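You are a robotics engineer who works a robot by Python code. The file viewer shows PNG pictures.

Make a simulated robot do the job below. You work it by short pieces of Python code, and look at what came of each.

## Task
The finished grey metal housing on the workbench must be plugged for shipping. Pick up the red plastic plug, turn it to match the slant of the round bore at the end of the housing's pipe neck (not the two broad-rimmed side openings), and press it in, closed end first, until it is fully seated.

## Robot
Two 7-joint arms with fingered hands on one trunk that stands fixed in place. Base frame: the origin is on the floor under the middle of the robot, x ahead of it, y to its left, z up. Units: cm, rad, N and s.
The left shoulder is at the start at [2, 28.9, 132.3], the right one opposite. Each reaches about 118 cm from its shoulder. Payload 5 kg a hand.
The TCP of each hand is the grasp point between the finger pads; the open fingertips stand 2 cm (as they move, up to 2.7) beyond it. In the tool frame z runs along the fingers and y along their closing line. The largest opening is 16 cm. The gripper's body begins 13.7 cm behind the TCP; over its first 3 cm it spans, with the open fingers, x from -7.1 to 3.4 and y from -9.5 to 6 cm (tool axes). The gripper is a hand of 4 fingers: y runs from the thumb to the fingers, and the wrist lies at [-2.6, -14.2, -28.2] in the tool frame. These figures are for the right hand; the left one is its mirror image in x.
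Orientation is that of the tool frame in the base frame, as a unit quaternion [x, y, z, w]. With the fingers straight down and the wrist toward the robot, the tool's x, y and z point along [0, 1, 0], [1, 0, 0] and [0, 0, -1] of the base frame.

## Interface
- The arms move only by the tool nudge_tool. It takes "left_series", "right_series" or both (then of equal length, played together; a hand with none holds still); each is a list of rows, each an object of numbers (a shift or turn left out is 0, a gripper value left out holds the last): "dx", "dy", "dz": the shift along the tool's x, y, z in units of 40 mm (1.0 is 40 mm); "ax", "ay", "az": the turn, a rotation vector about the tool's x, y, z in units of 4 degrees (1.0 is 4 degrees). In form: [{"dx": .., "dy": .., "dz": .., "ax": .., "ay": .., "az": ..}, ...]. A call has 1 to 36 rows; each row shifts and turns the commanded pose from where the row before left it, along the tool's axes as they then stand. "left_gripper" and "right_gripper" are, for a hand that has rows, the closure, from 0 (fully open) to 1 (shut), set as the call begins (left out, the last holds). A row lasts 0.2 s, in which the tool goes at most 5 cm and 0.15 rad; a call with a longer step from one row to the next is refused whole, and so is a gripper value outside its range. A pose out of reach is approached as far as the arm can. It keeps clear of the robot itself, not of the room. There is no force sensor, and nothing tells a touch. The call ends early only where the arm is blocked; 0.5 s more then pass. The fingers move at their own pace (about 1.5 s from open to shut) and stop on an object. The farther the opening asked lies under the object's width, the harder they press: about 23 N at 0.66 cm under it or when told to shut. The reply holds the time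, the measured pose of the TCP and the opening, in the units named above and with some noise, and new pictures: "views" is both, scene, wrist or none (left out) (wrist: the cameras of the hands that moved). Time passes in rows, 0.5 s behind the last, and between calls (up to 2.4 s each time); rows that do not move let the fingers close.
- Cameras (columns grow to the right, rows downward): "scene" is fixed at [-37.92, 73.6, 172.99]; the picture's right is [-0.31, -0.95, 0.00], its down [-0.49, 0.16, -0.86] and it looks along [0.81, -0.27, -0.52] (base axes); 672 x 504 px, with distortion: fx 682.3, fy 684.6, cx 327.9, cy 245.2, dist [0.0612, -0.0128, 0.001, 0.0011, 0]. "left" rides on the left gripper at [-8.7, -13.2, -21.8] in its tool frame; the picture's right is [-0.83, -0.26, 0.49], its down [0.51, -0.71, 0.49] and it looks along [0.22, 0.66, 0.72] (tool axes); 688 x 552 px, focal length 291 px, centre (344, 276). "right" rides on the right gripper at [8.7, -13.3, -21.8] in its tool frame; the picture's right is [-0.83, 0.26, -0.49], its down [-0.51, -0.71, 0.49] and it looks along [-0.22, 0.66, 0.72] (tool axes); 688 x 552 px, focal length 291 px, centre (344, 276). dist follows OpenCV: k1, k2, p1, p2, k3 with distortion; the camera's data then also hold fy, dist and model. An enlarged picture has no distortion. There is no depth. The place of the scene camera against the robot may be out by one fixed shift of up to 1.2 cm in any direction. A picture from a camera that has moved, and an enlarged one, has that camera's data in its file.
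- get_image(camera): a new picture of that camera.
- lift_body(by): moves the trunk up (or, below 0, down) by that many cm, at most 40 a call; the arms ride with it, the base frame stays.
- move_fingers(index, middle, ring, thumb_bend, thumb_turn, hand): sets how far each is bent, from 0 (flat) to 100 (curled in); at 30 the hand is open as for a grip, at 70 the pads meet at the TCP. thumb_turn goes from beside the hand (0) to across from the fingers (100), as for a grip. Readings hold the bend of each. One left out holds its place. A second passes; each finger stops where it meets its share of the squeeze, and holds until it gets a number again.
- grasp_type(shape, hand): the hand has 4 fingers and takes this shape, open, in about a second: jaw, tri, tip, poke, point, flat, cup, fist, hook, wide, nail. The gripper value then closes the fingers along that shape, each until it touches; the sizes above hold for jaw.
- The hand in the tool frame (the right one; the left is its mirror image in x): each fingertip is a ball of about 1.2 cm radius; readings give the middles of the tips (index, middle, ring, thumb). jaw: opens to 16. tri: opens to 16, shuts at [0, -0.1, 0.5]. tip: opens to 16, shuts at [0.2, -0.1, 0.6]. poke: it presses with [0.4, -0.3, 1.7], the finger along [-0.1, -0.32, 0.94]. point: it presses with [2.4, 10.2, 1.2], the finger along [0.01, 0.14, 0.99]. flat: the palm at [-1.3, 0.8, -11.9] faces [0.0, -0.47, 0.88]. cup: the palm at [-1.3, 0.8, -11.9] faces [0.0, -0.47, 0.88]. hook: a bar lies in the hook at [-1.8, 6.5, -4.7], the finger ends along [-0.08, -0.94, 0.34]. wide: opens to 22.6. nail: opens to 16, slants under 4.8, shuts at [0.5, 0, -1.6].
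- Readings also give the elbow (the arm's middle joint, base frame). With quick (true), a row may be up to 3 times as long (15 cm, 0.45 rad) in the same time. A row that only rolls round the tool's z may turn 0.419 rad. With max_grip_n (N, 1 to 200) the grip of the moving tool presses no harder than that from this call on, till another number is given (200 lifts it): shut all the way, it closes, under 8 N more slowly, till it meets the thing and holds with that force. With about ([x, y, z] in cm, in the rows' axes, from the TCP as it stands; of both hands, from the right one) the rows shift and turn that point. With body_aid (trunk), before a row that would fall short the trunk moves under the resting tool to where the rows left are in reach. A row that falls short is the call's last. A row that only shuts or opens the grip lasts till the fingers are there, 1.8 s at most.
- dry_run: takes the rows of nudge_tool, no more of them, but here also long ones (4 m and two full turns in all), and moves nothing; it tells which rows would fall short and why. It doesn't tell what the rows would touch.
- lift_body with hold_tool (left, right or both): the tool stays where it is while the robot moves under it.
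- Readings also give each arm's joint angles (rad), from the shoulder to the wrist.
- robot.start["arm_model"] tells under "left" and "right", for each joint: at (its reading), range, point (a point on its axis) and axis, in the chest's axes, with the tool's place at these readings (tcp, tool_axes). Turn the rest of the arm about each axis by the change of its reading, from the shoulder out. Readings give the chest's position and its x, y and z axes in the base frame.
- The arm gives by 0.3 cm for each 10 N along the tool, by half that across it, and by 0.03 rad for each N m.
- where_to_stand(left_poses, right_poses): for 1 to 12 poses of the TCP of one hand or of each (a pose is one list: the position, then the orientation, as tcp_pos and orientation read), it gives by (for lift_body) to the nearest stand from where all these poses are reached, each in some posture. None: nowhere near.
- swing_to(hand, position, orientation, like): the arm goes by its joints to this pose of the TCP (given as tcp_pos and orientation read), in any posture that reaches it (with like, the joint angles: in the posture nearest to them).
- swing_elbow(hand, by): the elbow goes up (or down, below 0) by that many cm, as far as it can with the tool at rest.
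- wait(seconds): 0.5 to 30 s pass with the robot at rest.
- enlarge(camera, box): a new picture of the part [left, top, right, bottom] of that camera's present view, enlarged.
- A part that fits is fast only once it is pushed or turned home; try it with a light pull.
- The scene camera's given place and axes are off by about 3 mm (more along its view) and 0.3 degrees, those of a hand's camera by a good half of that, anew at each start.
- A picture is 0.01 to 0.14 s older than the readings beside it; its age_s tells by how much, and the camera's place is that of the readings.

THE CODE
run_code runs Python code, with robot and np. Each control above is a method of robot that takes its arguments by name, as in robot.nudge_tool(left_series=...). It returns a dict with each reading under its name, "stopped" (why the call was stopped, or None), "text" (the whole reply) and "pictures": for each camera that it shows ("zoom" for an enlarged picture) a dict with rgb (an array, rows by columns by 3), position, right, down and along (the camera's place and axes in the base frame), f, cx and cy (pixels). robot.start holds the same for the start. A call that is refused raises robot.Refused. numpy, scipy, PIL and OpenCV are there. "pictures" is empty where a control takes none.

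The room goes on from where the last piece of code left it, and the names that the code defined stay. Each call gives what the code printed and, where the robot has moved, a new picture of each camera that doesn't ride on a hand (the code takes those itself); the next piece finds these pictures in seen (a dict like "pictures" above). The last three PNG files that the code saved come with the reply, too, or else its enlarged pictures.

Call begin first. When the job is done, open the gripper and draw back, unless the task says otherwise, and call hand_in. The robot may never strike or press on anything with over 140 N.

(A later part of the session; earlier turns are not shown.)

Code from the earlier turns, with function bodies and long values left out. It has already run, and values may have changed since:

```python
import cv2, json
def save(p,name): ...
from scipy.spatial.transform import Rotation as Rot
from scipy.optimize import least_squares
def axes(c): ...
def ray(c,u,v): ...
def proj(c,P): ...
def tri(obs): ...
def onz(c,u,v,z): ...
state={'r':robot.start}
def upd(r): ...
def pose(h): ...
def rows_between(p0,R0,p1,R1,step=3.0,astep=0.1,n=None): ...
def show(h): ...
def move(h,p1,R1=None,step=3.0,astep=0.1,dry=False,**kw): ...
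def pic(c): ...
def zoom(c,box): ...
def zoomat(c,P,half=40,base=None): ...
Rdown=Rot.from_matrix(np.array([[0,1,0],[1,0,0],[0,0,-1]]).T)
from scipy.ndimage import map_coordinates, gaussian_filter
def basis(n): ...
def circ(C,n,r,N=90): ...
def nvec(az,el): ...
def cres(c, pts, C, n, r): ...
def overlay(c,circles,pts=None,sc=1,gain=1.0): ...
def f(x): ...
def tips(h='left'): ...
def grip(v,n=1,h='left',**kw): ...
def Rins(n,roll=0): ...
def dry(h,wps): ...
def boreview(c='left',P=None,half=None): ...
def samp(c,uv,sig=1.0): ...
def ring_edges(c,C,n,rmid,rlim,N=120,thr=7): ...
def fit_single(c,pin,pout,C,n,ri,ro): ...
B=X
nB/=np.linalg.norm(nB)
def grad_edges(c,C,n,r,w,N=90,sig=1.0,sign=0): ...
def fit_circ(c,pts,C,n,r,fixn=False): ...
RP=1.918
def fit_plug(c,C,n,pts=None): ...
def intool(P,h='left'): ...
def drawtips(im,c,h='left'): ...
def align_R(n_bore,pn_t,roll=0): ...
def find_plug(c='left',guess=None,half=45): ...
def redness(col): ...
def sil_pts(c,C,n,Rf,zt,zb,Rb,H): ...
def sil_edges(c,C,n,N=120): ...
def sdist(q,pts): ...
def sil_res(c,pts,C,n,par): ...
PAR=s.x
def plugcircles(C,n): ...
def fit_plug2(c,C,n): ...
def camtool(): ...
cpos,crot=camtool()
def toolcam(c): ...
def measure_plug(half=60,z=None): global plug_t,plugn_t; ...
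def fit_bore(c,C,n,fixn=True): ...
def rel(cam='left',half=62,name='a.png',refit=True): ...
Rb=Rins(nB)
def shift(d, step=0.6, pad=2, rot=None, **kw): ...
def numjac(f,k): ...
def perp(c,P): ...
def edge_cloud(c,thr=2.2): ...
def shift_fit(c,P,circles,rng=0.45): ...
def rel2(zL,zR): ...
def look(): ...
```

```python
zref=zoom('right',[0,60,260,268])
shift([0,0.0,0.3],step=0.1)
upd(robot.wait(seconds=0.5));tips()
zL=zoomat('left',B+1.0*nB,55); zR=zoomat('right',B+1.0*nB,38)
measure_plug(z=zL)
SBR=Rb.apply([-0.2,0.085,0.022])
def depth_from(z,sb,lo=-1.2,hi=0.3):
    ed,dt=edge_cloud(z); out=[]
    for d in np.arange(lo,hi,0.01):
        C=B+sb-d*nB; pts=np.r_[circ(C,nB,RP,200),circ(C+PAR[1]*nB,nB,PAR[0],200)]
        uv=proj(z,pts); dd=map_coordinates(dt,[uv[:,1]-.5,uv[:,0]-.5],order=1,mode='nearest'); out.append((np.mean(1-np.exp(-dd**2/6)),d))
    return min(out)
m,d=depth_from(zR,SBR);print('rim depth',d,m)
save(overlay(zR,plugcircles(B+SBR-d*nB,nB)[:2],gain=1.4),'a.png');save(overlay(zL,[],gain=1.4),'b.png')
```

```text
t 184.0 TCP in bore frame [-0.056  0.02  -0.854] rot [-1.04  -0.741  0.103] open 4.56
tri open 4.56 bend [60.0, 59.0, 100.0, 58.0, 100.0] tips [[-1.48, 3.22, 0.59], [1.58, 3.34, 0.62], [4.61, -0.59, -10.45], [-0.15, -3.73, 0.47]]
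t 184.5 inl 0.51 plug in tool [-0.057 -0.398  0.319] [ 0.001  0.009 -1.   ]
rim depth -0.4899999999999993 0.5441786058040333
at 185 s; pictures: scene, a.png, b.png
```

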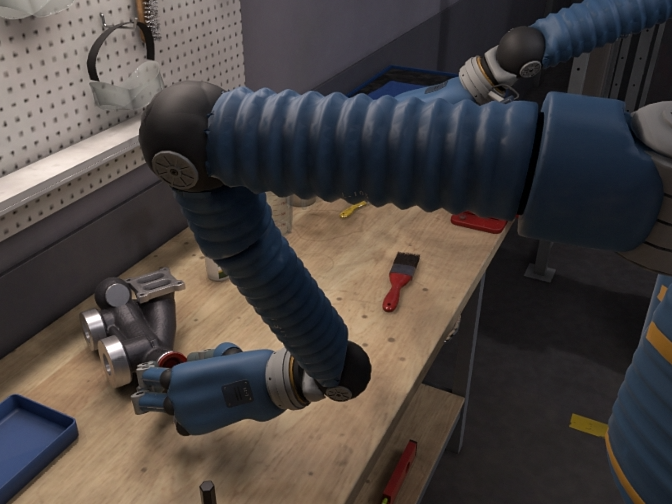

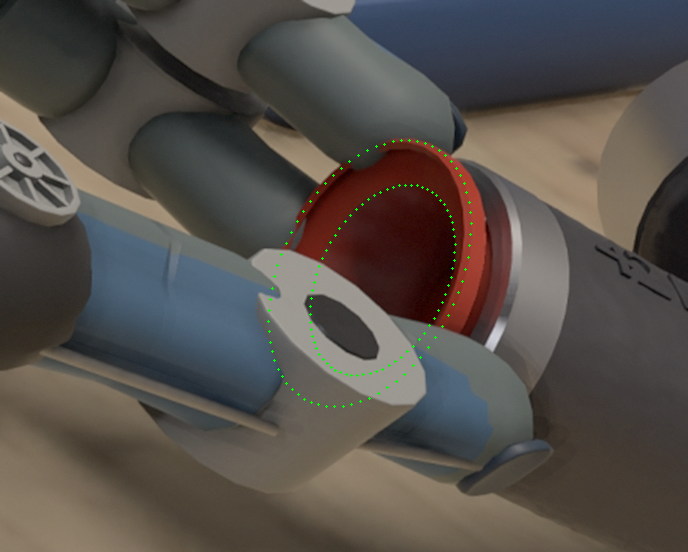

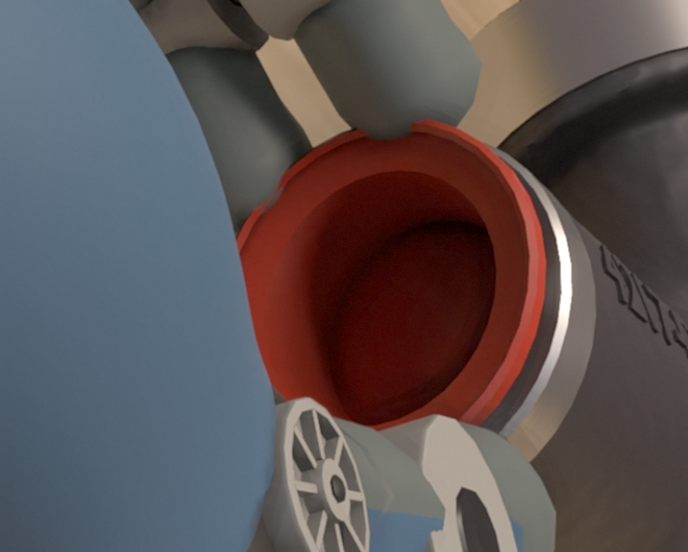

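```python
grip(0.55,n=4)
shift([0,0,-2.5],step=0.6,max_grip_n=200)
shift([0,0,-3.0],step=1.0)
upd(robot.wait(seconds=0.5))
zL=zoomat('left',B,45); zR=zoomat('right',B+1.0*nB,38)
m,d=depth_from(zR,SBR);print('rim depth',d,m)
C,n,m,e=fit_plug2(zL,B+0.5*nB,nB);print(Rb.inv().apply(C-B),Rb.inv().apply(n),m)
save(overlay(zR,[],gain=1.4),'a.png');save(overlay(zL,[],gain=1.4),'b.png')
```

```text
tri open 7.17 bend [52.0, 52.0, 95.0, 52.0, 100.0] tips [[-1.58, 4.86, 0.6], [1.41, 4.91, 0.55], [4.43, -1.08, -8.76], [0.05, -5.03, 0.48]]
t 188.2 TCP in bore frame [-0.077  0.047 -3.156] rot [-1.04  -0.741  0.103] open 7.17
t 189.3 TCP in bore frame [-0.228 -0.015 -6.292] rot [-0.948 -0.572  0.069] open 7.17
rim depth -0.2299999999999991 0.4440017308575861
[-0.242 -0.292 -0.425] [-0.098 -0.022 -0.995] 0.6116504854368932
at 190 s; pictures: scene, a.png, b.png
```

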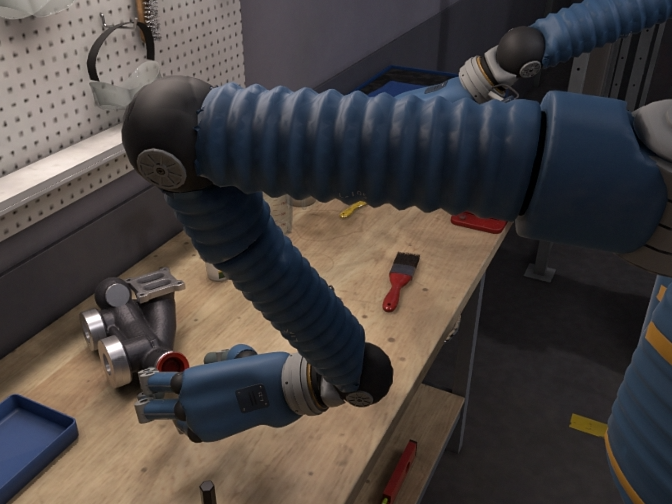

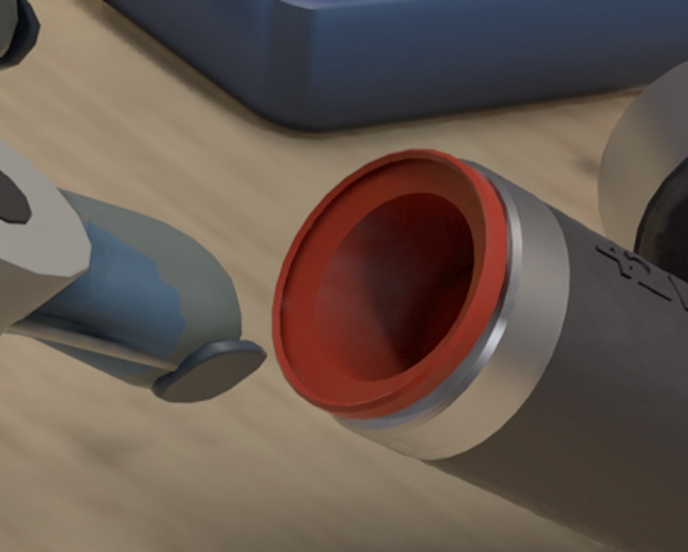

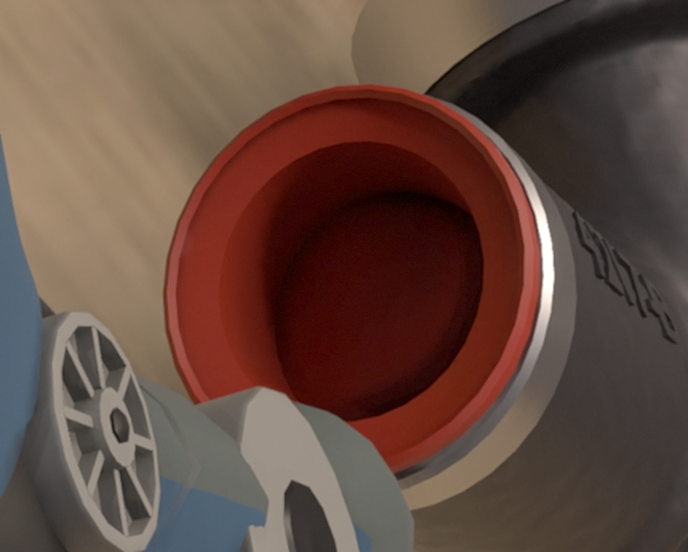

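```python
def fit_flange(c,C,n):
    se=sil_edges(c,C,n)[:,:2]; a,b=basis(n); par=list(PAR); par[3]=1.0; par[4]=0.1
    def un(x):
        nn=n+x[3]*a+x[4]*b; return C+x[:3],nn/np.linalg.norm(nn)
    x=np.zeros(5)
    for w,fs in ((0.25,0.08),(0.12,0.03),(0.08,0.015)):
        e,st=grad_edges(c,*un(x),RP,w,sig=1.6)
        f=lambda x:np.r_[cres(c,e,*un(x),RP),sil_res(c,se,*un(x),par)]
        s=least_squares(f,x,jac=numjac(f,5),loss='arctan',f_scale=fs*1.5,max_nfev=25); x=s.x
    return (*un(x),np.mean(np.abs(s.fun)<0.025),np.r_[e,se])
def flange_report(z,name,d0=0.25,sb=0):
    C,n,m,e=fit_flange(z,B+sb+d0*nB,nB);print('flange',Rb.inv().apply(C-B-sb),Rb.inv().apply(n),round(m,2))
    save(overlay(z,plugcircles(C,n)[:2],e,gain=1.4),name); return C,n
CL,nL=flange_report(zL,'a.png');CR,nR=flange_report(zR,'b.png',sb=SBR)
shift([-1,0,-1.5],step=1.0)
upd(robot.grasp_type(shape='poke',hand='left'));upd(robot.wait(seconds=1.5));tips()
save(overlay(zoomat('right',B+6*nB,100),[],gain=1.3),'c.png')
```

```text
flange [-0.215 -0.295 -0.443] [-0.059 -0.021 -0.998] 0.71
flange [-0.265 -0.552 -0.58 ] [-0.06  -0.026 -0.998] 0.8
t 190.9 TCP in bore frame [-1.13   0.01  -7.672] rot [-0.885 -0.736  0.144] open 7.17
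poke open 0.0 bend [71.0, 93.0, 95.0, 100.0, 100.0] tips [[-0.49, 0.15, 0.51], [1.59, -0.54, -7.39], [4.51, -1.08, -8.73], [-1.04, -0.54, -6.41]]
at 194 s; pictures: scene, a.png, b.png, c.png
```

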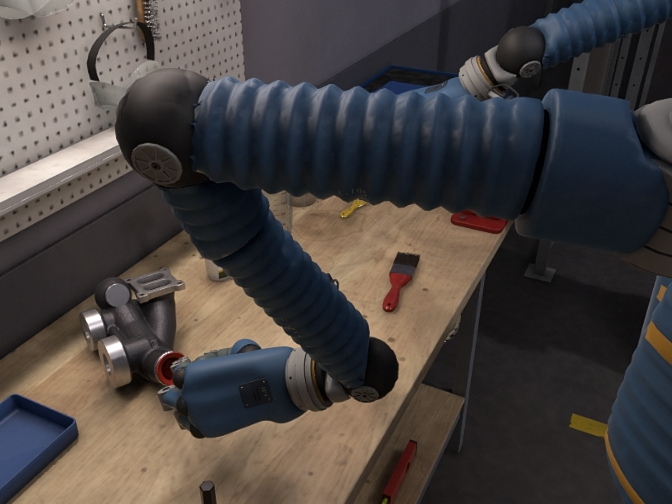

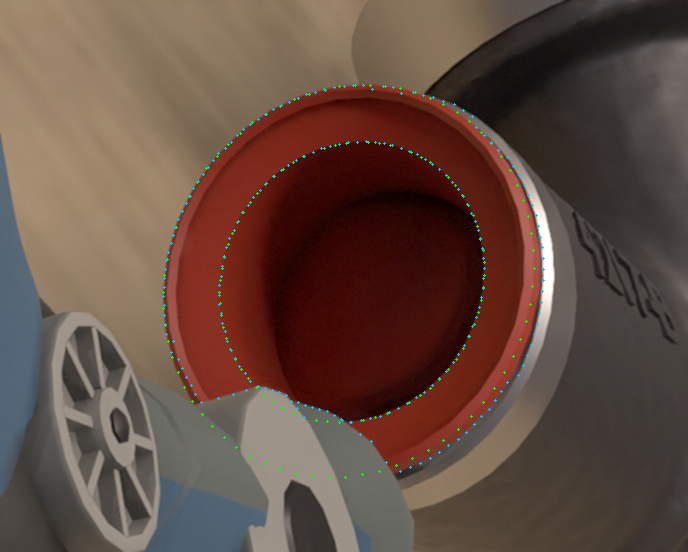

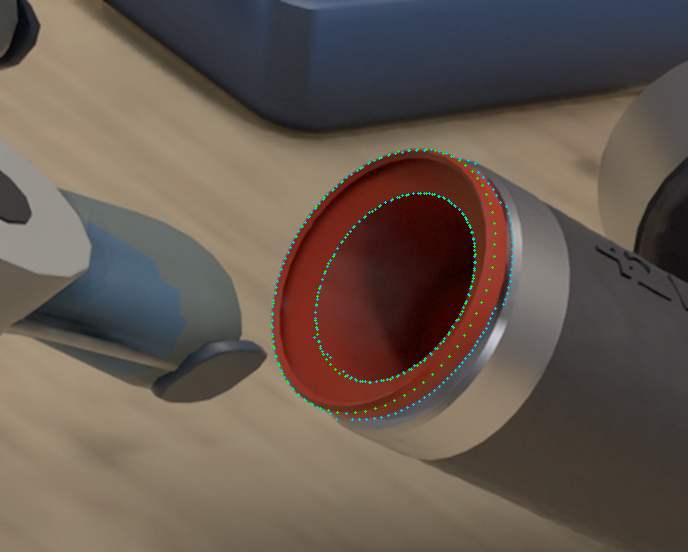

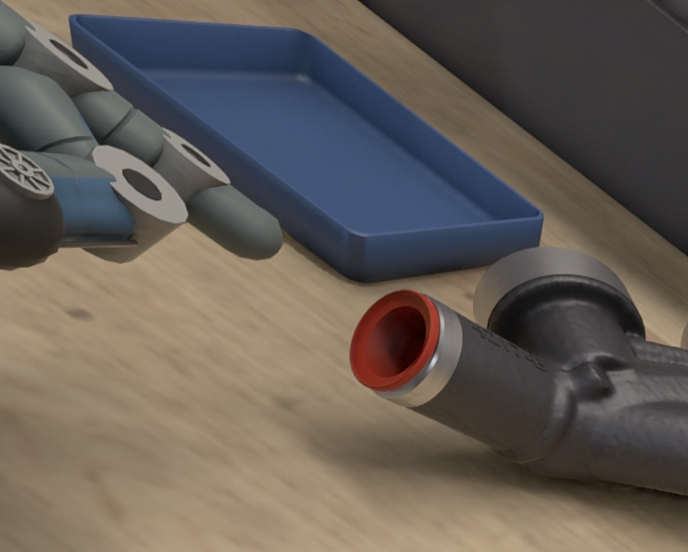

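```python
tip=np.array(state['r']['left_fingertips'][0])
Rk=Rb*Rot.from_euler('x',-10,degrees=True)
def tip_at(d): return B+Rb.apply(d)-Rk.apply(tip)
def tipb():
    p,R=pose('left'); return Rb.inv().apply(p+R.apply(state['r']['left_fingertips'][0])-B)
dry('left',[(tip_at([0,-0.2,-4]),Rk),(tip_at([0,-0.2,2]),Rk)])
move('left',tip_at([0,-0.25,-4]),Rk,step=1,astep=0.05)
upd(robot.wait(seconds=0.5))
move('left',tip_at([-0.05,-0.25,-1.8]),Rk,step=0.6)
upd(robot.wait(seconds=0.5));print(tipb())
zL=zoomat('left',B+nB,60); zR=zoomat('right',B+1.0*nB,38)
save(drawtips(overlay(zL,[],gain=1.4),zL),'a.png');save(drawtips(overlay(zR,[],gain=1.4),zR),'b.png')
```

```text
2 every row is in reach
left fingertips at the last pose, as now bent (base frame): [[54.0, 71.8, 96.5], [47.3, 67.5, 98.4], [45.2, 66.1, 96.4], [49.2, 68.3, 100.2]]
left t 195.4 pos [48.59 69.72 99.18] q [-0.173, 0.842, 0.151, 0.489] open 0.0 J [1.639, 0.953, 0.311, 2.075, 0.344, 1.785, 0.984] elbow [29.25, 64.96, 145.34]
left t 197.3 pos [50.36 70.26 98.11] q [-0.171, 0.842, 0.148, 0.489] open 0.0 J [1.623, 0.934, 0.328, 2.023, 0.358, 1.749, 0.972] elbow [29.28, 64.03, 145.09]
[-0.014 -0.291 -1.8  ]
at 198 s; pictures: scene, a.png, b.png
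```

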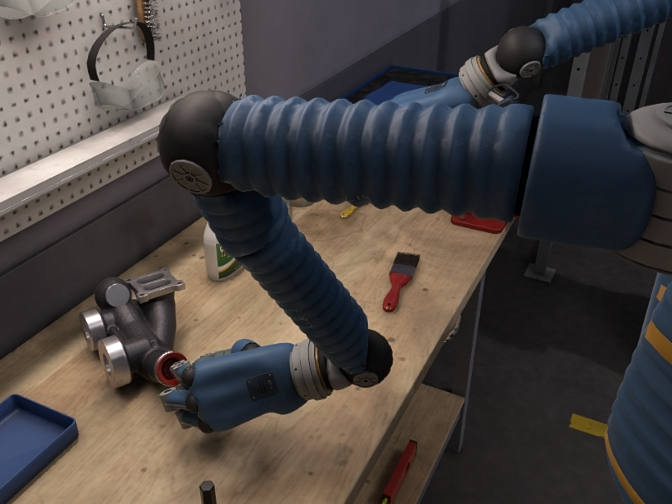

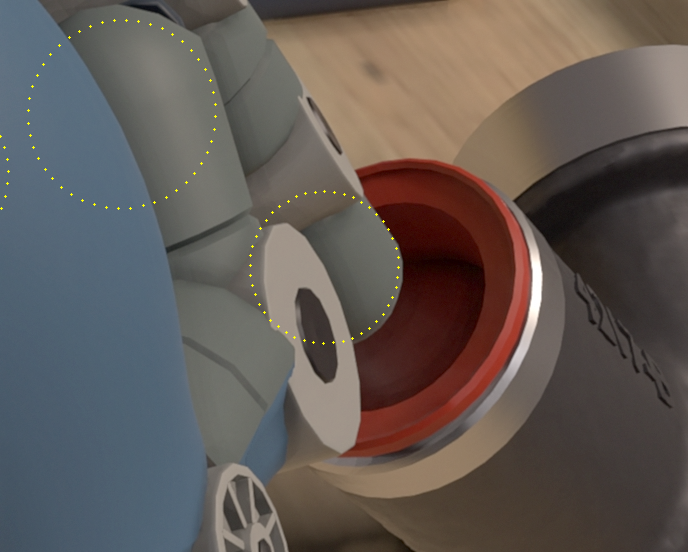

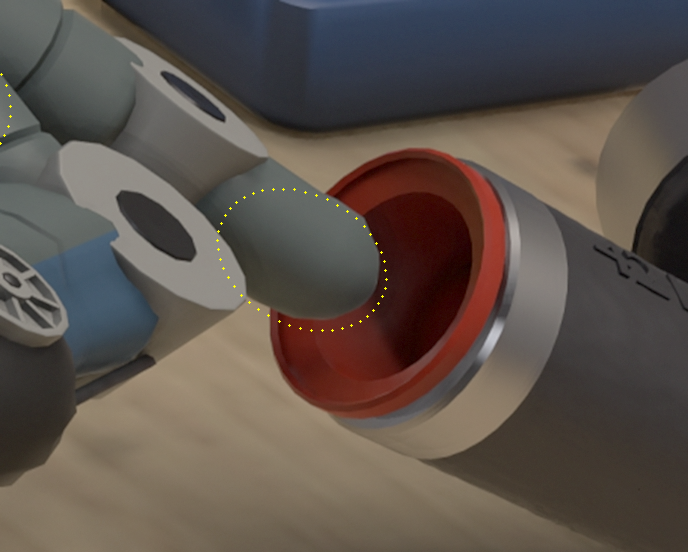

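```python
zR0=zR; cmd=[tipb()[2]]
def gray(z): return cv2.cvtColor(z['rgb'].astype(np.uint8),cv2.COLOR_RGB2GRAY).astype(np.float32)
def patch_shift(z0,z1,box,m=25):
    l,t,r,b=box; T=gray(z0)[t:b,l:r]; I=gray(z1)[max(t-m,0):b+m,max(l-m,0):r+m]
    s=cv2.matchTemplate(I,T,cv2.TM_CCOEFF_NORMED); y,x=np.unravel_index(s.argmax(),s.shape); return (int(x+max(l-m,0)-l),int(y+max(t-m,0)-t),round(float(s.max()),2))
BOXR=None
def press(dz,step=0.15,name='a.png'):
    global zR
    shift([0,0,dz],step=step); cmd[0]+=dz; upd(robot.wait(seconds=0.5))
    zR=zoomat('right',B+1.0*nB,38)
    p,R=pose('left'); tz=Rb.inv().apply(p+R.apply(tip)-B)
    print(' cmd',round(cmd[0],2),'rigid tip',tz,'real tip',tipb(),'lag',round(cmd[0]-tz[2],2),'housing px',patch_shift(zR0,zR,(545,200,660,420)),'tray px',patch_shift(zR0,zR,(270,30,420,135)),'depth',depth_from(zR,SBR)[::-1])
    save(overlay(zR,[],gain=1.4),name)
press(1.9,step=0.4,name='a.png')
press(0.4,name='b.png')
press(0.3,name='c.png')
```

```text
t 199.3 TCP in bore frame [ 0.515 -0.474 -0.565] rot [-9.9   -0.173 -0.099] open 0.0
 cmd 0.1 rigid tip [ 0.017 -0.248 -0.097] real tip [ 0.037 -0.307 -0.147] lag 0.2 housing px (0, 0, 1.0) tray px (16, -2, 0.94) depth (np.float64(-0.2299999999999991), np.float64(0.49498375661197386))
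t 200.9 TCP in bore frame [ 0.431 -0.468 -0.167] rot [-9.9   -0.173 -0.099] open 0.0
 cmd 0.5 rigid tip [-0.064 -0.25   0.336] real tip [-0.044 -0.31   0.285] lag 0.16 housing px (0, 0, 1.0) tray px (21, -2, 0.94) depth (np.float64(-0.19999999999999907), np.float64(0.5483928002539277))
t 202.4 TCP in bore frame [ 0.312 -0.48   0.086] rot [-10.091  -0.357  -0.007] open 0.0
 cmd 0.8 rigid tip [-0.099 -0.288  0.577] real tip [-0.079 -0.348  0.527] lag 0.22 housing px (0, -1, 1.0) tray px (25, -5, 0.92) depth (np.float64(-0.07999999999999896), np.float64(0.5138824748606303))
at 203 s; pictures: scene, a.png, b.png, c.png
```

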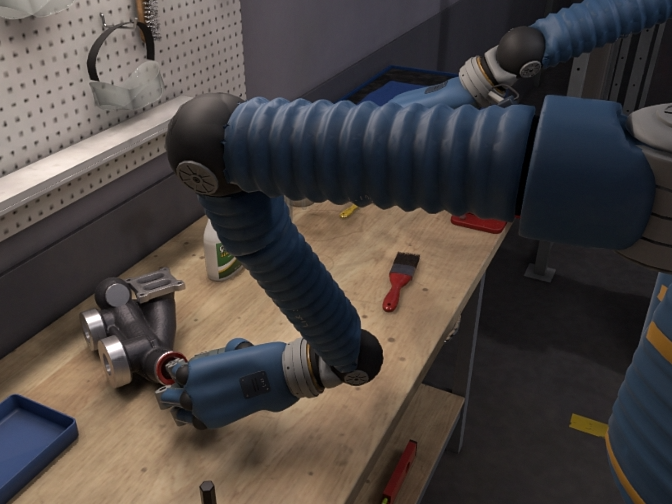

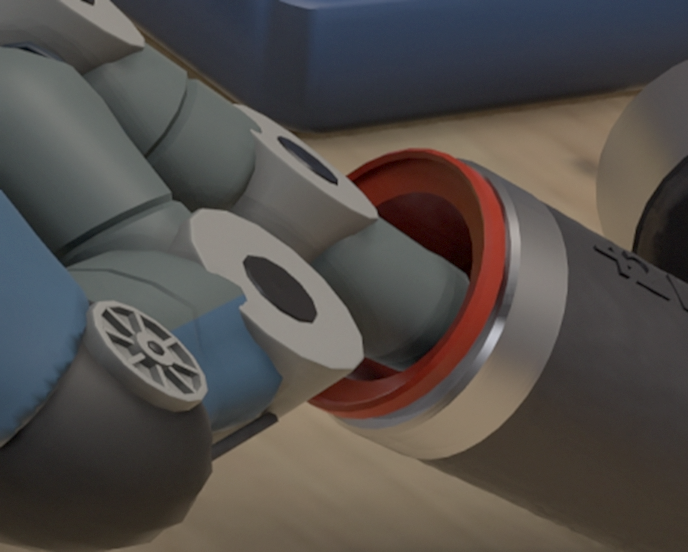

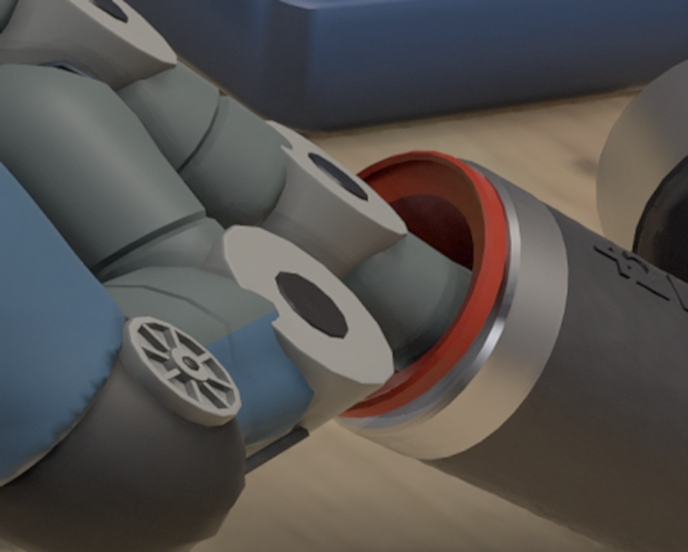

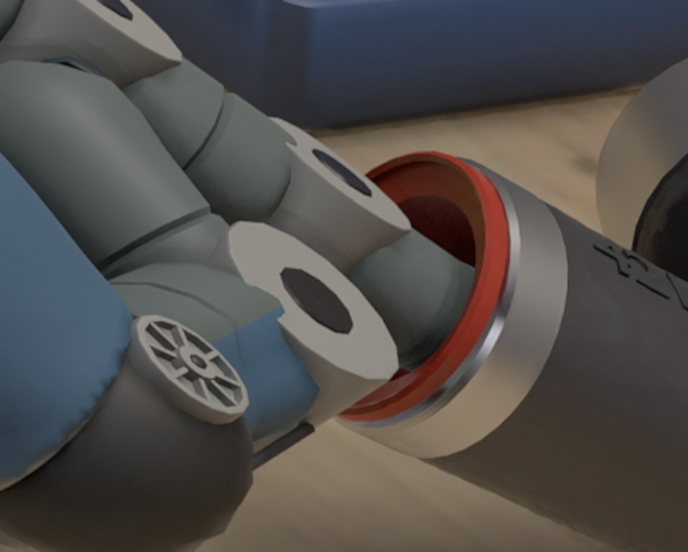

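```python
zR1=zR
press(0.3,name='a.png');print('flange px',patch_shift(zR1,zR,(425,150,500,330),8));tips()
press(0.3,name='b.png');print('flange px',patch_shift(zR1,zR,(425,150,500,330),8));tips()
```

```text
t 204.3 TCP in bore frame [ 0.385 -0.525  0.099] rot [-10.224  -0.461  -0.056] open 0.0
 cmd 1.1 rigid tip [-0.114 -0.295  0.601] real tip [-0.093 -0.355  0.551] lag 0.5 housing px (-8, 18, 1.0) tray px (19, 15, 0.92) depth (np.float64(0.19000000000000128), np.float64(0.6498980273639594))
flange px (-8, 8, 0.71)
poke open 0.0 bend [71.0, 93.0, 95.0, 100.0, 100.0] tips [[-0.47, 0.1, 0.45], [1.59, -0.54, -7.39], [4.51, -1.08, -8.73], [-1.1, -0.63, -6.45]]
t 206.2 TCP in bore frame [ 0.37  -0.415  0.189] rot [-10.53   -0.563   0.102] open 0.0
 cmd 1.4 rigid tip [-0.153 -0.192  0.625] real tip [-0.172 -0.288  0.602] lag 0.78 housing px (-7, 18, 1.0) tray px (19, 15, 0.93) depth (np.float64(0.16000000000000125), np.float64(0.6492588475327276))
flange px (-8, 8, 0.72)
poke open 0.0 bend [71.0, 93.0, 95.0, 100.0, 100.0] tips [[-0.51, 0.06, 0.47], [1.59, -0.54, -7.39], [4.51, -1.08, -8.73], [-1.1, -0.63, -6.45]]
at 207 s; pictures: scene, a.png, b.png
```

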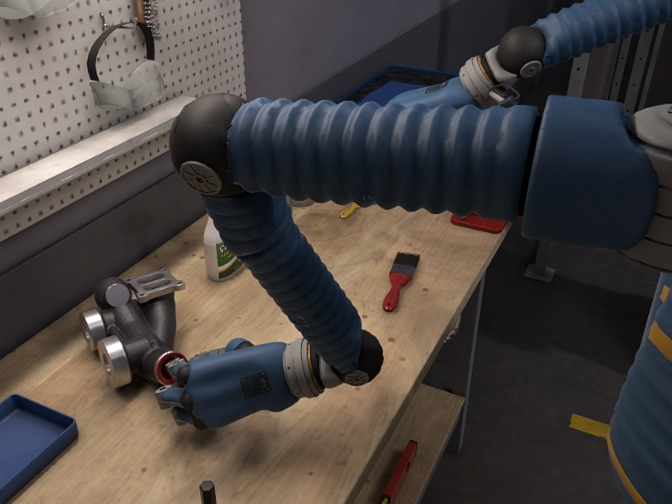

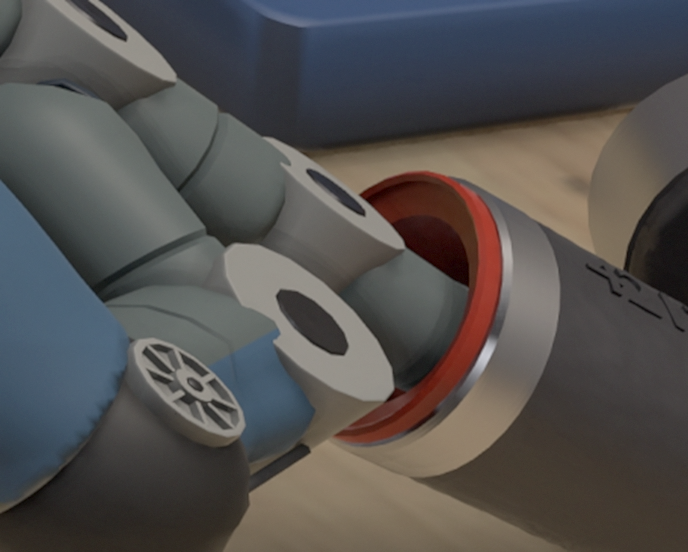

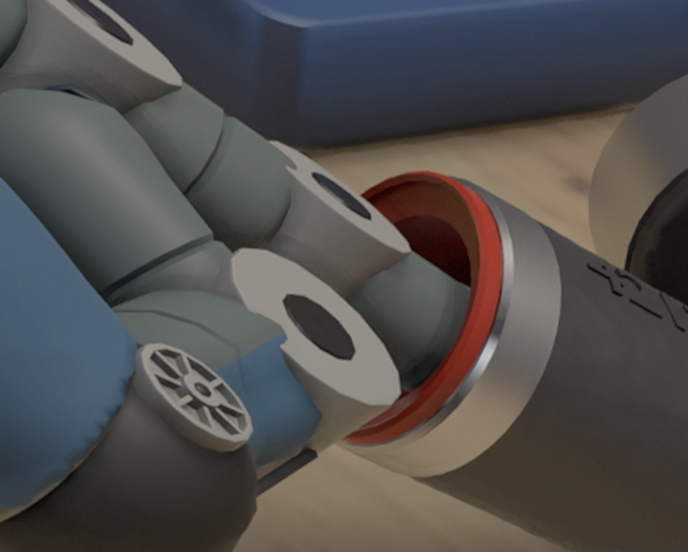

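```python
zR0=zR;zR1=zR
press(0.35,name='a.png');print('flange px',patch_shift(zR1,zR,(420,172,497,350),8));tips()
shift([0,0,-1.5],step=0.3)
shift([0,0,-4.5],step=1.0)
upd(robot.wait(seconds=0.5))
zR=zoomat('right',B,30); save(overlay(zR,[],gain=1.4),'b.png')
zL=zoomat('left',B,40); save(overlay(zL,[],gain=1.4),'c.png')
```

```text
t 208.0 TCP in bore frame [ 0.235 -0.443  0.451] rot [-10.582  -0.865  -0.043] open 0.0
 cmd 1.75 rigid tip [-0.266 -0.214  0.924] real tip [-0.285 -0.173  0.875] lag 0.83 housing px (21, 0, 0.99) tray px (2, -2, 0.98) depth (np.float64(0.29000000000000137), np.float64(0.5343083567059516))
flange px (8, -5, 0.75)
poke open 0.0 bend [71.0, 93.0, 95.0, 100.0, 100.0] tips [[-0.51, 0.2, 0.47], [1.59, -0.54, -7.39], [4.51, -1.08, -8.73], [-0.95, -0.5, -6.45]]
t 210.4 TCP in bore frame [ 0.456 -0.519 -0.314] rot [-10.053  -0.179  -0.139] open 0.0
t 211.8 TCP in bore frame [ 0.552 -0.385 -4.981] rot [-9.9   -0.173 -0.099] open 0.0
at 212 s; pictures: scene, a.png, b.png, c.png
```

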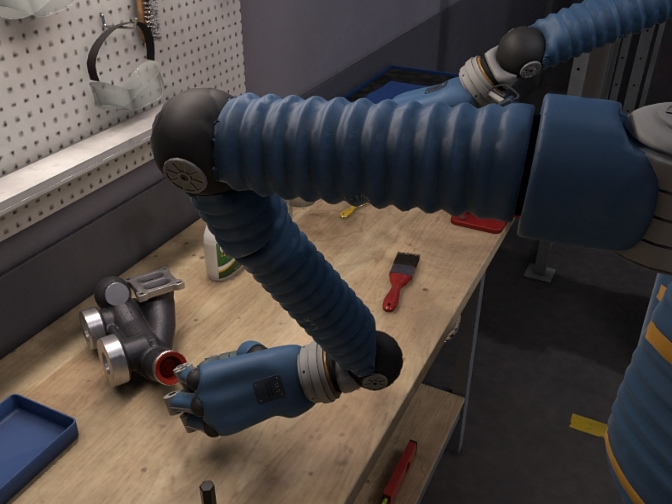

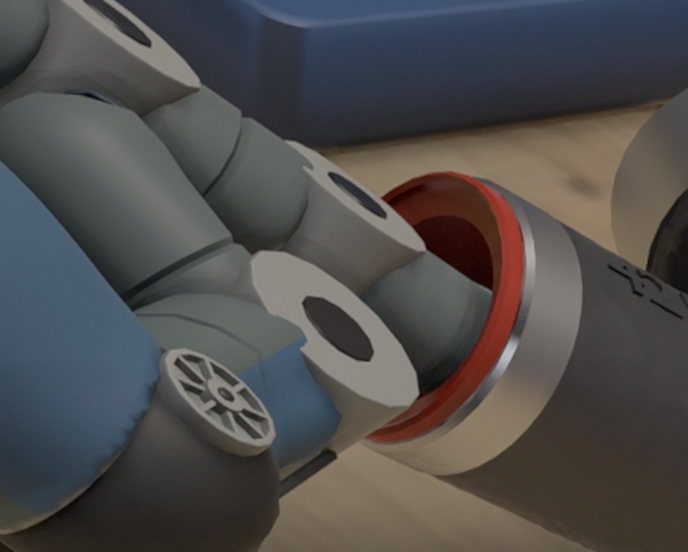

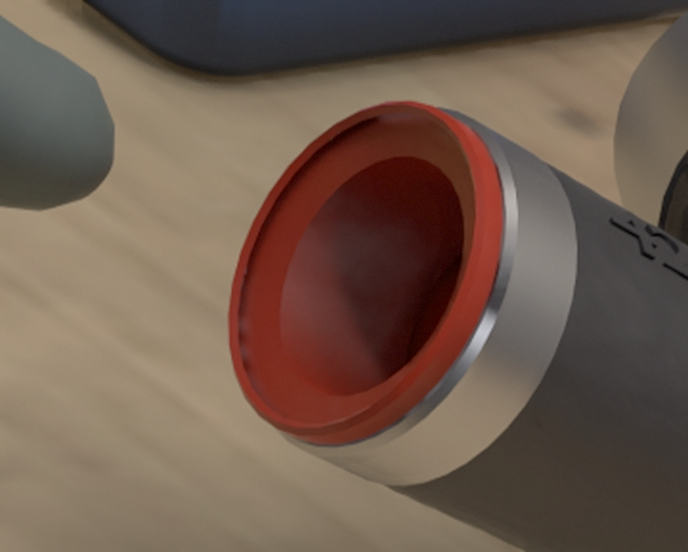

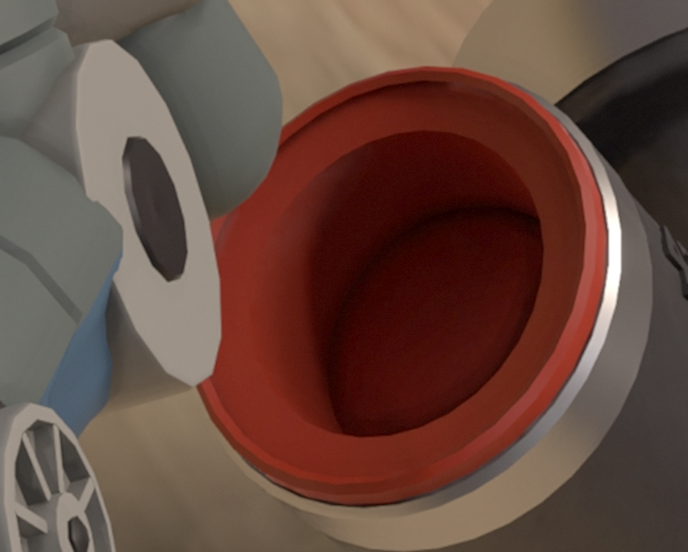

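```python
C,n=flange_report(zR,'a.png',d0=-0.3,sb=SBR+Rb.apply([-0.2,0.1,0]))
C2,n2=flange_report(zL,'b.png',d0=-0.3,sb=Rb.apply([-0.25,-0.1,0]))
Bn=B+np.array([0.35,0.1,0])
for yaw,pit in ((120,-20),(110,-20),(130,-15),(100,-25)):
    Rv=Rot.from_euler('z',yaw,degrees=True)*Rdown*Rot.from_euler('x',pit,degrees=True)
    cam=Bn+52*np.array([0.5,-0.72,0.48]); T=cam-Rv.apply(cpos)
    q=(Rv*crot).inv().apply(Bn-cam); print(yaw,pit,T,'px',344+291*q[0]/q[2],276+291*q[1]/q[2],(cam-Bn)@nB, 'wrist',T+Rv.apply([2.6,-14.2,-28.2]))
```

```text
flange [ 0.034 -0.588 -0.005] [-0.007  0.001 -1.   ] 0.73
flange [-0.263 -0.199  0.055] [-0.004 -0.006 -1.   ] 0.6
120 -20 [ 61.106  47.23  106.328] px 383.31054640581107 258.3740333932328 0.032085380182301795 wrist [ 70.349  26.021 127.971]
110 -20 [ 63.661  50.078 106.328] px 346.8671904260016 284.5096358998065 0.032085380182301795 wrist [ 69.081  27.587 127.971]
130 -15 [ 60.032  42.851 104.629] px 409.8861454406929 211.5746832423595 0.032085380182301795 wrist [ 71.549  25.082 128.193]
100 -25 [ 66.443  53.741 108.149] px 324.3669553330302 334.82921670608346 0.032085380182301795 wrist [ 68.187  28.878 127.705]
at 212 s; pictures: a.png, b.png
```

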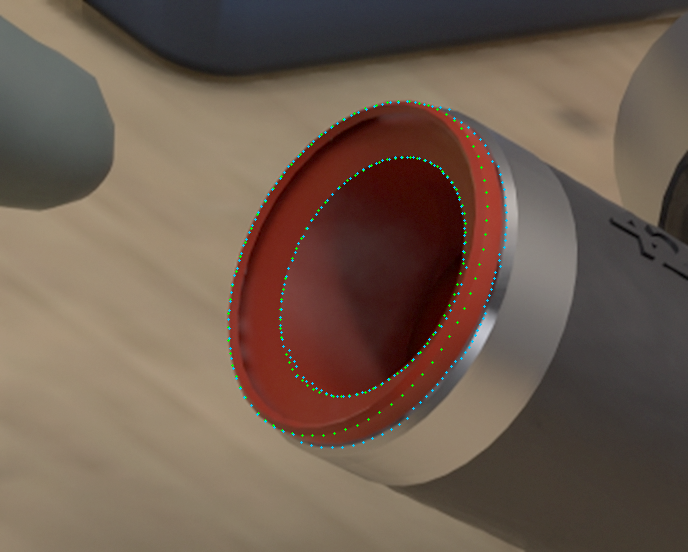

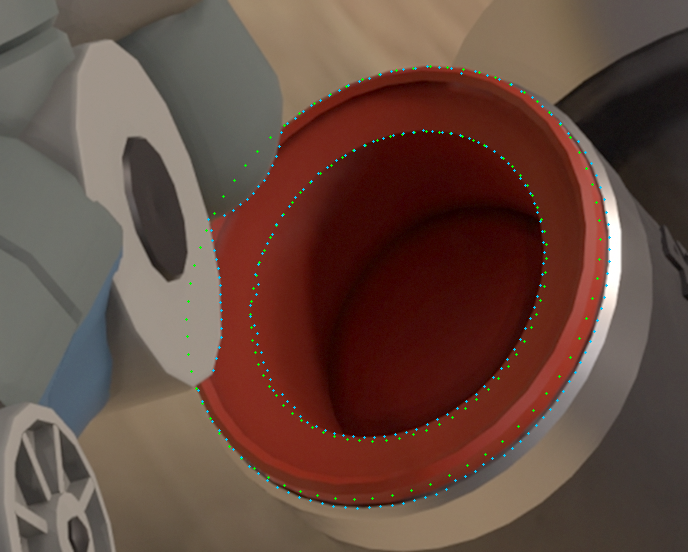

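```python
Rr2=Rot.from_euler('z',10,degrees=True)*Rdown
move('right',[66,-12,135],Rr2)
Rv=Rot.from_euler('z',122,degrees=True)*Rdown*Rot.from_euler('x',-20,degrees=True)
cam=Bn+52*np.array([0.5,-0.72,0.48]); T=cam-Rv.apply(cpos)
p,R=pose('left')
move('left',p+[-0.5,-3,8],R,step=2)
dry('left',[([56,56,112],Rot.from_euler('z',80,degrees=True)*Rdown*Rot.from_euler('x',-20,degrees=True)),(T,Rv)])
```

```text
right t 216.6 pos [ 66.19 -11.9  135.3 ] q [0.644, 0.765, -0.003, 0.001] open 15.97 J [2.316, 0.616, 1.049, 1.96, 1.497, 1.016, -1.95] elbow [31.13, -52.39, 171.68]
left t 218.2 pos [ 47.83  66.79 107.37] q [-0.171, 0.843, 0.148, 0.487] open 0.0 J [1.845, 1.025, 0.267, 2.269, 0.361, 1.881, 0.881] elbow [26.04, 66.65, 150.54]
5 every row is in reach
left fingertips at the last pose, as now bent (base frame): [[60.8, 47.1, 105.9], [60.8, 43.0, 113.0], [58.9, 40.7, 114.0], [62.8, 44.7, 112.2]]
at 218 s; pictures: scene
```

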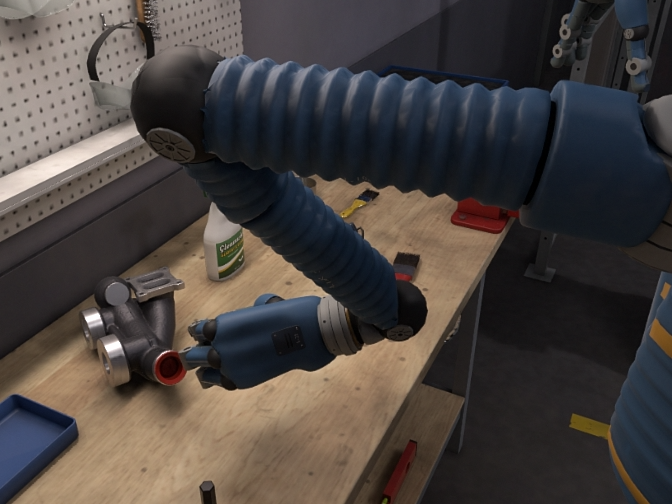

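```python
move('left',[56,54,112],Rot.from_euler('z',80,degrees=True)*Rdown*Rot.from_euler('x',-20,degrees=True))
move('left',T,Rv)
upd(robot.wait(seconds=0.5))
b=pic('left');print((b['position']-Bn)@nB)
zs=zoomat('left',Bn,28,b);save(overlay(zs,[],gain=1.3),'a.png');save(b,'b.png')
save(zoom('scene',[120,330,220,405]),'c.png')
```

```text
left t 221.2 pos [ 55.93  53.84 111.99] q [0.086, 0.981, 0.175, 0.015] open 0.0 J [2.164, 0.649, 0.426, 2.117, 1.166, 1.616, -0.374] elbow [33.9, 54.7, 165.01]
left t 223.9 pos [ 60.75  46.5  106.33] q [-0.272, 0.947, 0.167, -0.047] open 0.0 J [1.84, 0.358, 0.59, 1.398, 1.834, 1.759, -0.234] elbow [43.7, 42.75, 155.96]
0.01242484536463916
at 224 s; pictures: scene, a.png, b.png, c.png
```

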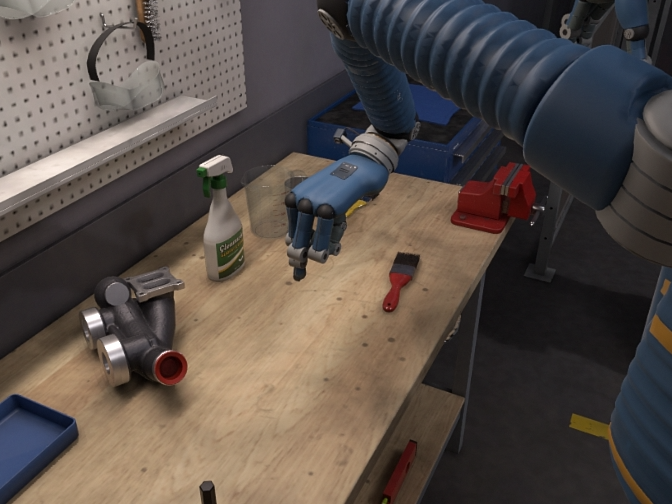

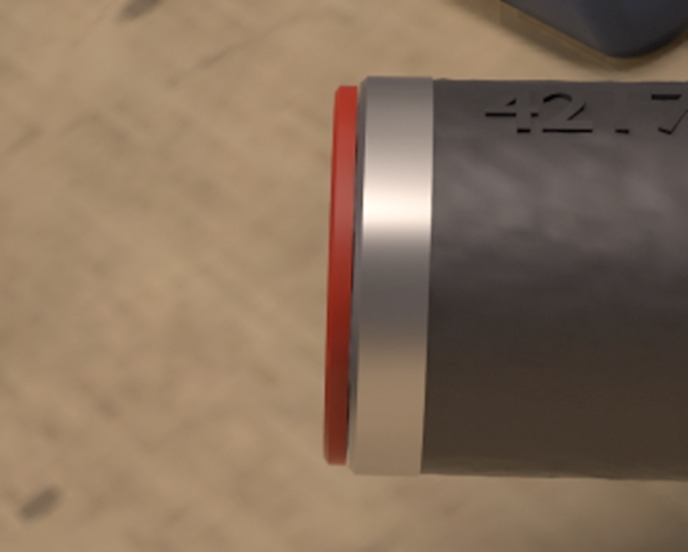

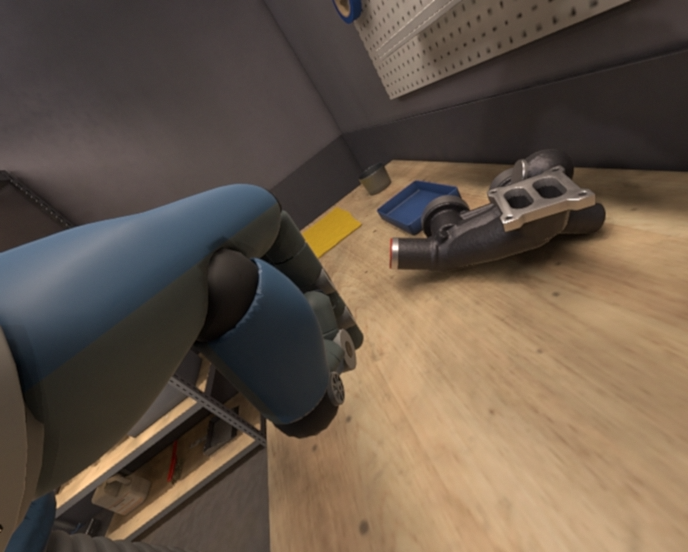

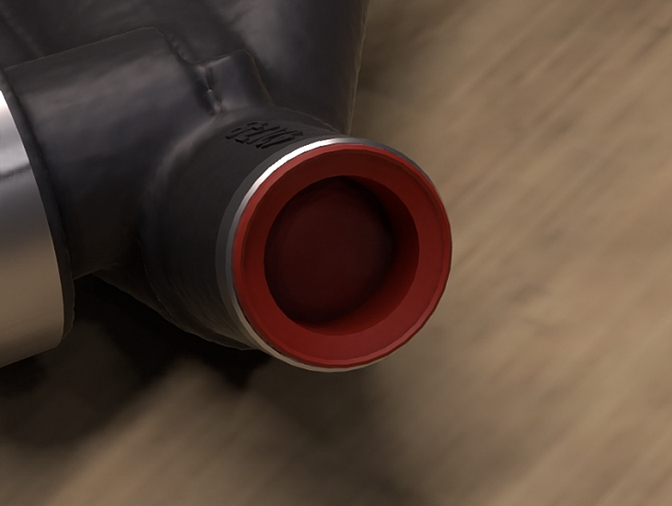

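```python
u,v=proj(b,Bn)[0];print(u,v,zs['f']/np.linalg.norm(Bn-zs['position']),'px/cm')
crop=zs['rgb'][60:490,300:400].astype(np.uint8)
big=np.hstack([cv2.resize(crop[0:110],None,fx=5,fy=5,interpolation=cv2.INTER_CUBIC),cv2.resize(crop[320:430],None,fx=5,fy=5,interpolation=cv2.INTER_CUBIC)])
save(np.clip(255*(big/255.)**(1/1.4),0,255),'a.png')
for y in (95,150,275,400,455): print(y,[tuple(int(q) for q in zs['rgb'][y,x][[0,1]]) for x in range(340,366,1)])
```

```text
390.60754358690144 253.7677479061617 69.00795091727623 px/cm
95 [(145, 35), (147, 35), (147, 33), (148, 35), (147, 34), (149, 36), (148, 34), (148, 35), (147, 34), (148, 35), (147, 35), (148, 35), (148, 34), (148, 35), (147, 34), (142, 36), (135, 46), (122, 59), (109, 71), (96, 75), (87, 73), (81, 70), (76, 65), (75, 63), (76, 64), (78, 67)]
150 [(153, 49), (154, 50), (154, 50), (154, 50), (153, 49), (153, 50), (153, 50), (152, 49), (152, 50), (150, 48), (149, 47), (151, 49), (154, 51), (151, 54), (131, 47), (91, 29), (58, 21), (56, 35), (66, 52), (70, 58), (69, 58), (70, 60), (71, 59), (75, 63), (96, 82), (131, 115)]
275 [(124, 31), (123, 30), (122, 30), (123, 30), (122, 31), (121, 29), (120, 28), (120, 28), (122, 30), (121, 33), (102, 28), (68, 15), (51, 19), (58, 40), (74, 62), (81, 70), (82, 71), (82, 72), (82, 71), (80, 69), (80, 69), (77, 68), (76, 68), (75, 67), (76, 67), (75, 67)]
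400 [(76, 23), (77, 23), (77, 23), (76, 22), (78, 24), (77, 25), (68, 23), (52, 18), (48, 24), (53, 37), (63, 49), (67, 55), (72, 59), (72, 59), (70, 56), (72, 57), (87, 69), (109, 87), (127, 101), (134, 106), (132, 104), (132, 103), (132, 104), (132, 104), (132, 104), (131, 103)]
455 [(92, 36), (92, 37), (90, 36), (89, 37), (84, 36), (86, 44), (98, 64), (117, 89), (126, 101), (120, 97), (115, 91), (112, 89), (113, 90), (114, 91), (114, 90), (118, 93), (119, 94), (119, 94), (118, 93), (119, 94), (119, 94), (119, 94), (117, 92), (118, 93), (118, 93), (119, 94)]
at 224 s; pictures: a.png
```

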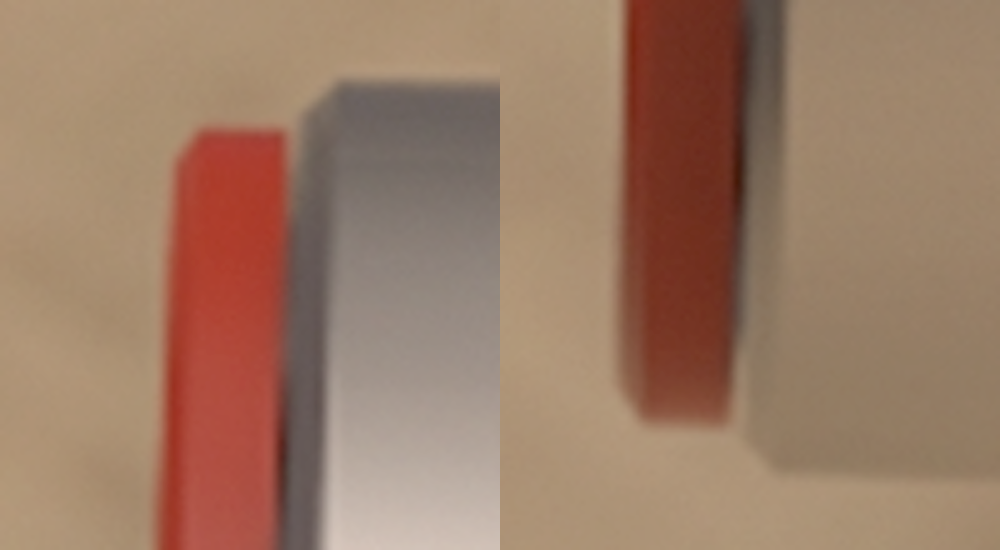

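```python
zs_before=zs
move('left',[56,54,112],Rot.from_euler('z',80,degrees=True)*Rdown*Rot.from_euler('x',-20,degrees=True))
move('left',tip_at([-0.3,-0.25,-5])+[-0.5,-3,8],Rk)
move('left',tip_at([-0.3,-0.25,-4.5]),Rk,step=1.5)
upd(robot.wait(seconds=0.5))
move('left',tip_at([-0.3,-0.25,-1.6]),Rk,step=0.7)
upd(robot.wait(seconds=0.5));print(tipb());tips()
zL=zoomat('left',Bn+0.5*nB,55)
C2,n2=flange_report(zL,'a.png',d0=-0.3,sb=Rb.apply([-0.35,-0.2,0]))
sc0=zoom('scene',[75,255,195,345]);save(sc0,'b.png')
```

```text
left t 227.4 pos [ 55.95  53.95 112.04] q [0.086, 0.981, 0.173, 0.015] open 0.0 J [2.201, 0.569, 0.342, 2.115, 1.206, 1.524, -0.337] elbow [34.81, 51.78, 167.45]
left t 230.9 pos [ 47.24  66.58 107.88] q [-0.169, 0.843, 0.147, 0.489] open 0.0 J [1.894, 0.932, 0.164, 2.288, 0.421, 1.854, 0.991] elbow [29.04, 64.67, 152.63]
left t 232.7 pos [48.12 69.69 99.59] q [-0.173, 0.843, 0.149, 0.486] open 0.0 J [1.677, 0.89, 0.23, 2.082, 0.4, 1.752, 1.052] elbow [30.97, 63.28, 146.84]
left t 234.7 pos [50.78 70.38 98.25] q [-0.169, 0.841, 0.149, 0.491] open 0.0 J [1.642, 0.86, 0.26, 2.002, 0.407, 1.709, 1.044] elbow [32.05, 62.34, 145.98]
[-0.375 -0.246 -1.541]
poke open 0.0 bend [71.0, 93.0, 95.0, 100.0, 100.0] tips [[-0.51, 0.2, 0.47], [1.59, -0.54, -7.39], [4.51, -1.08, -8.73], [-0.95, -0.5, -6.45]]
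flange [-0.291 -0.583 -0.494] [-0.061  0.031 -0.998] 0.66
at 235 s; pictures: scene, a.png, b.png
```

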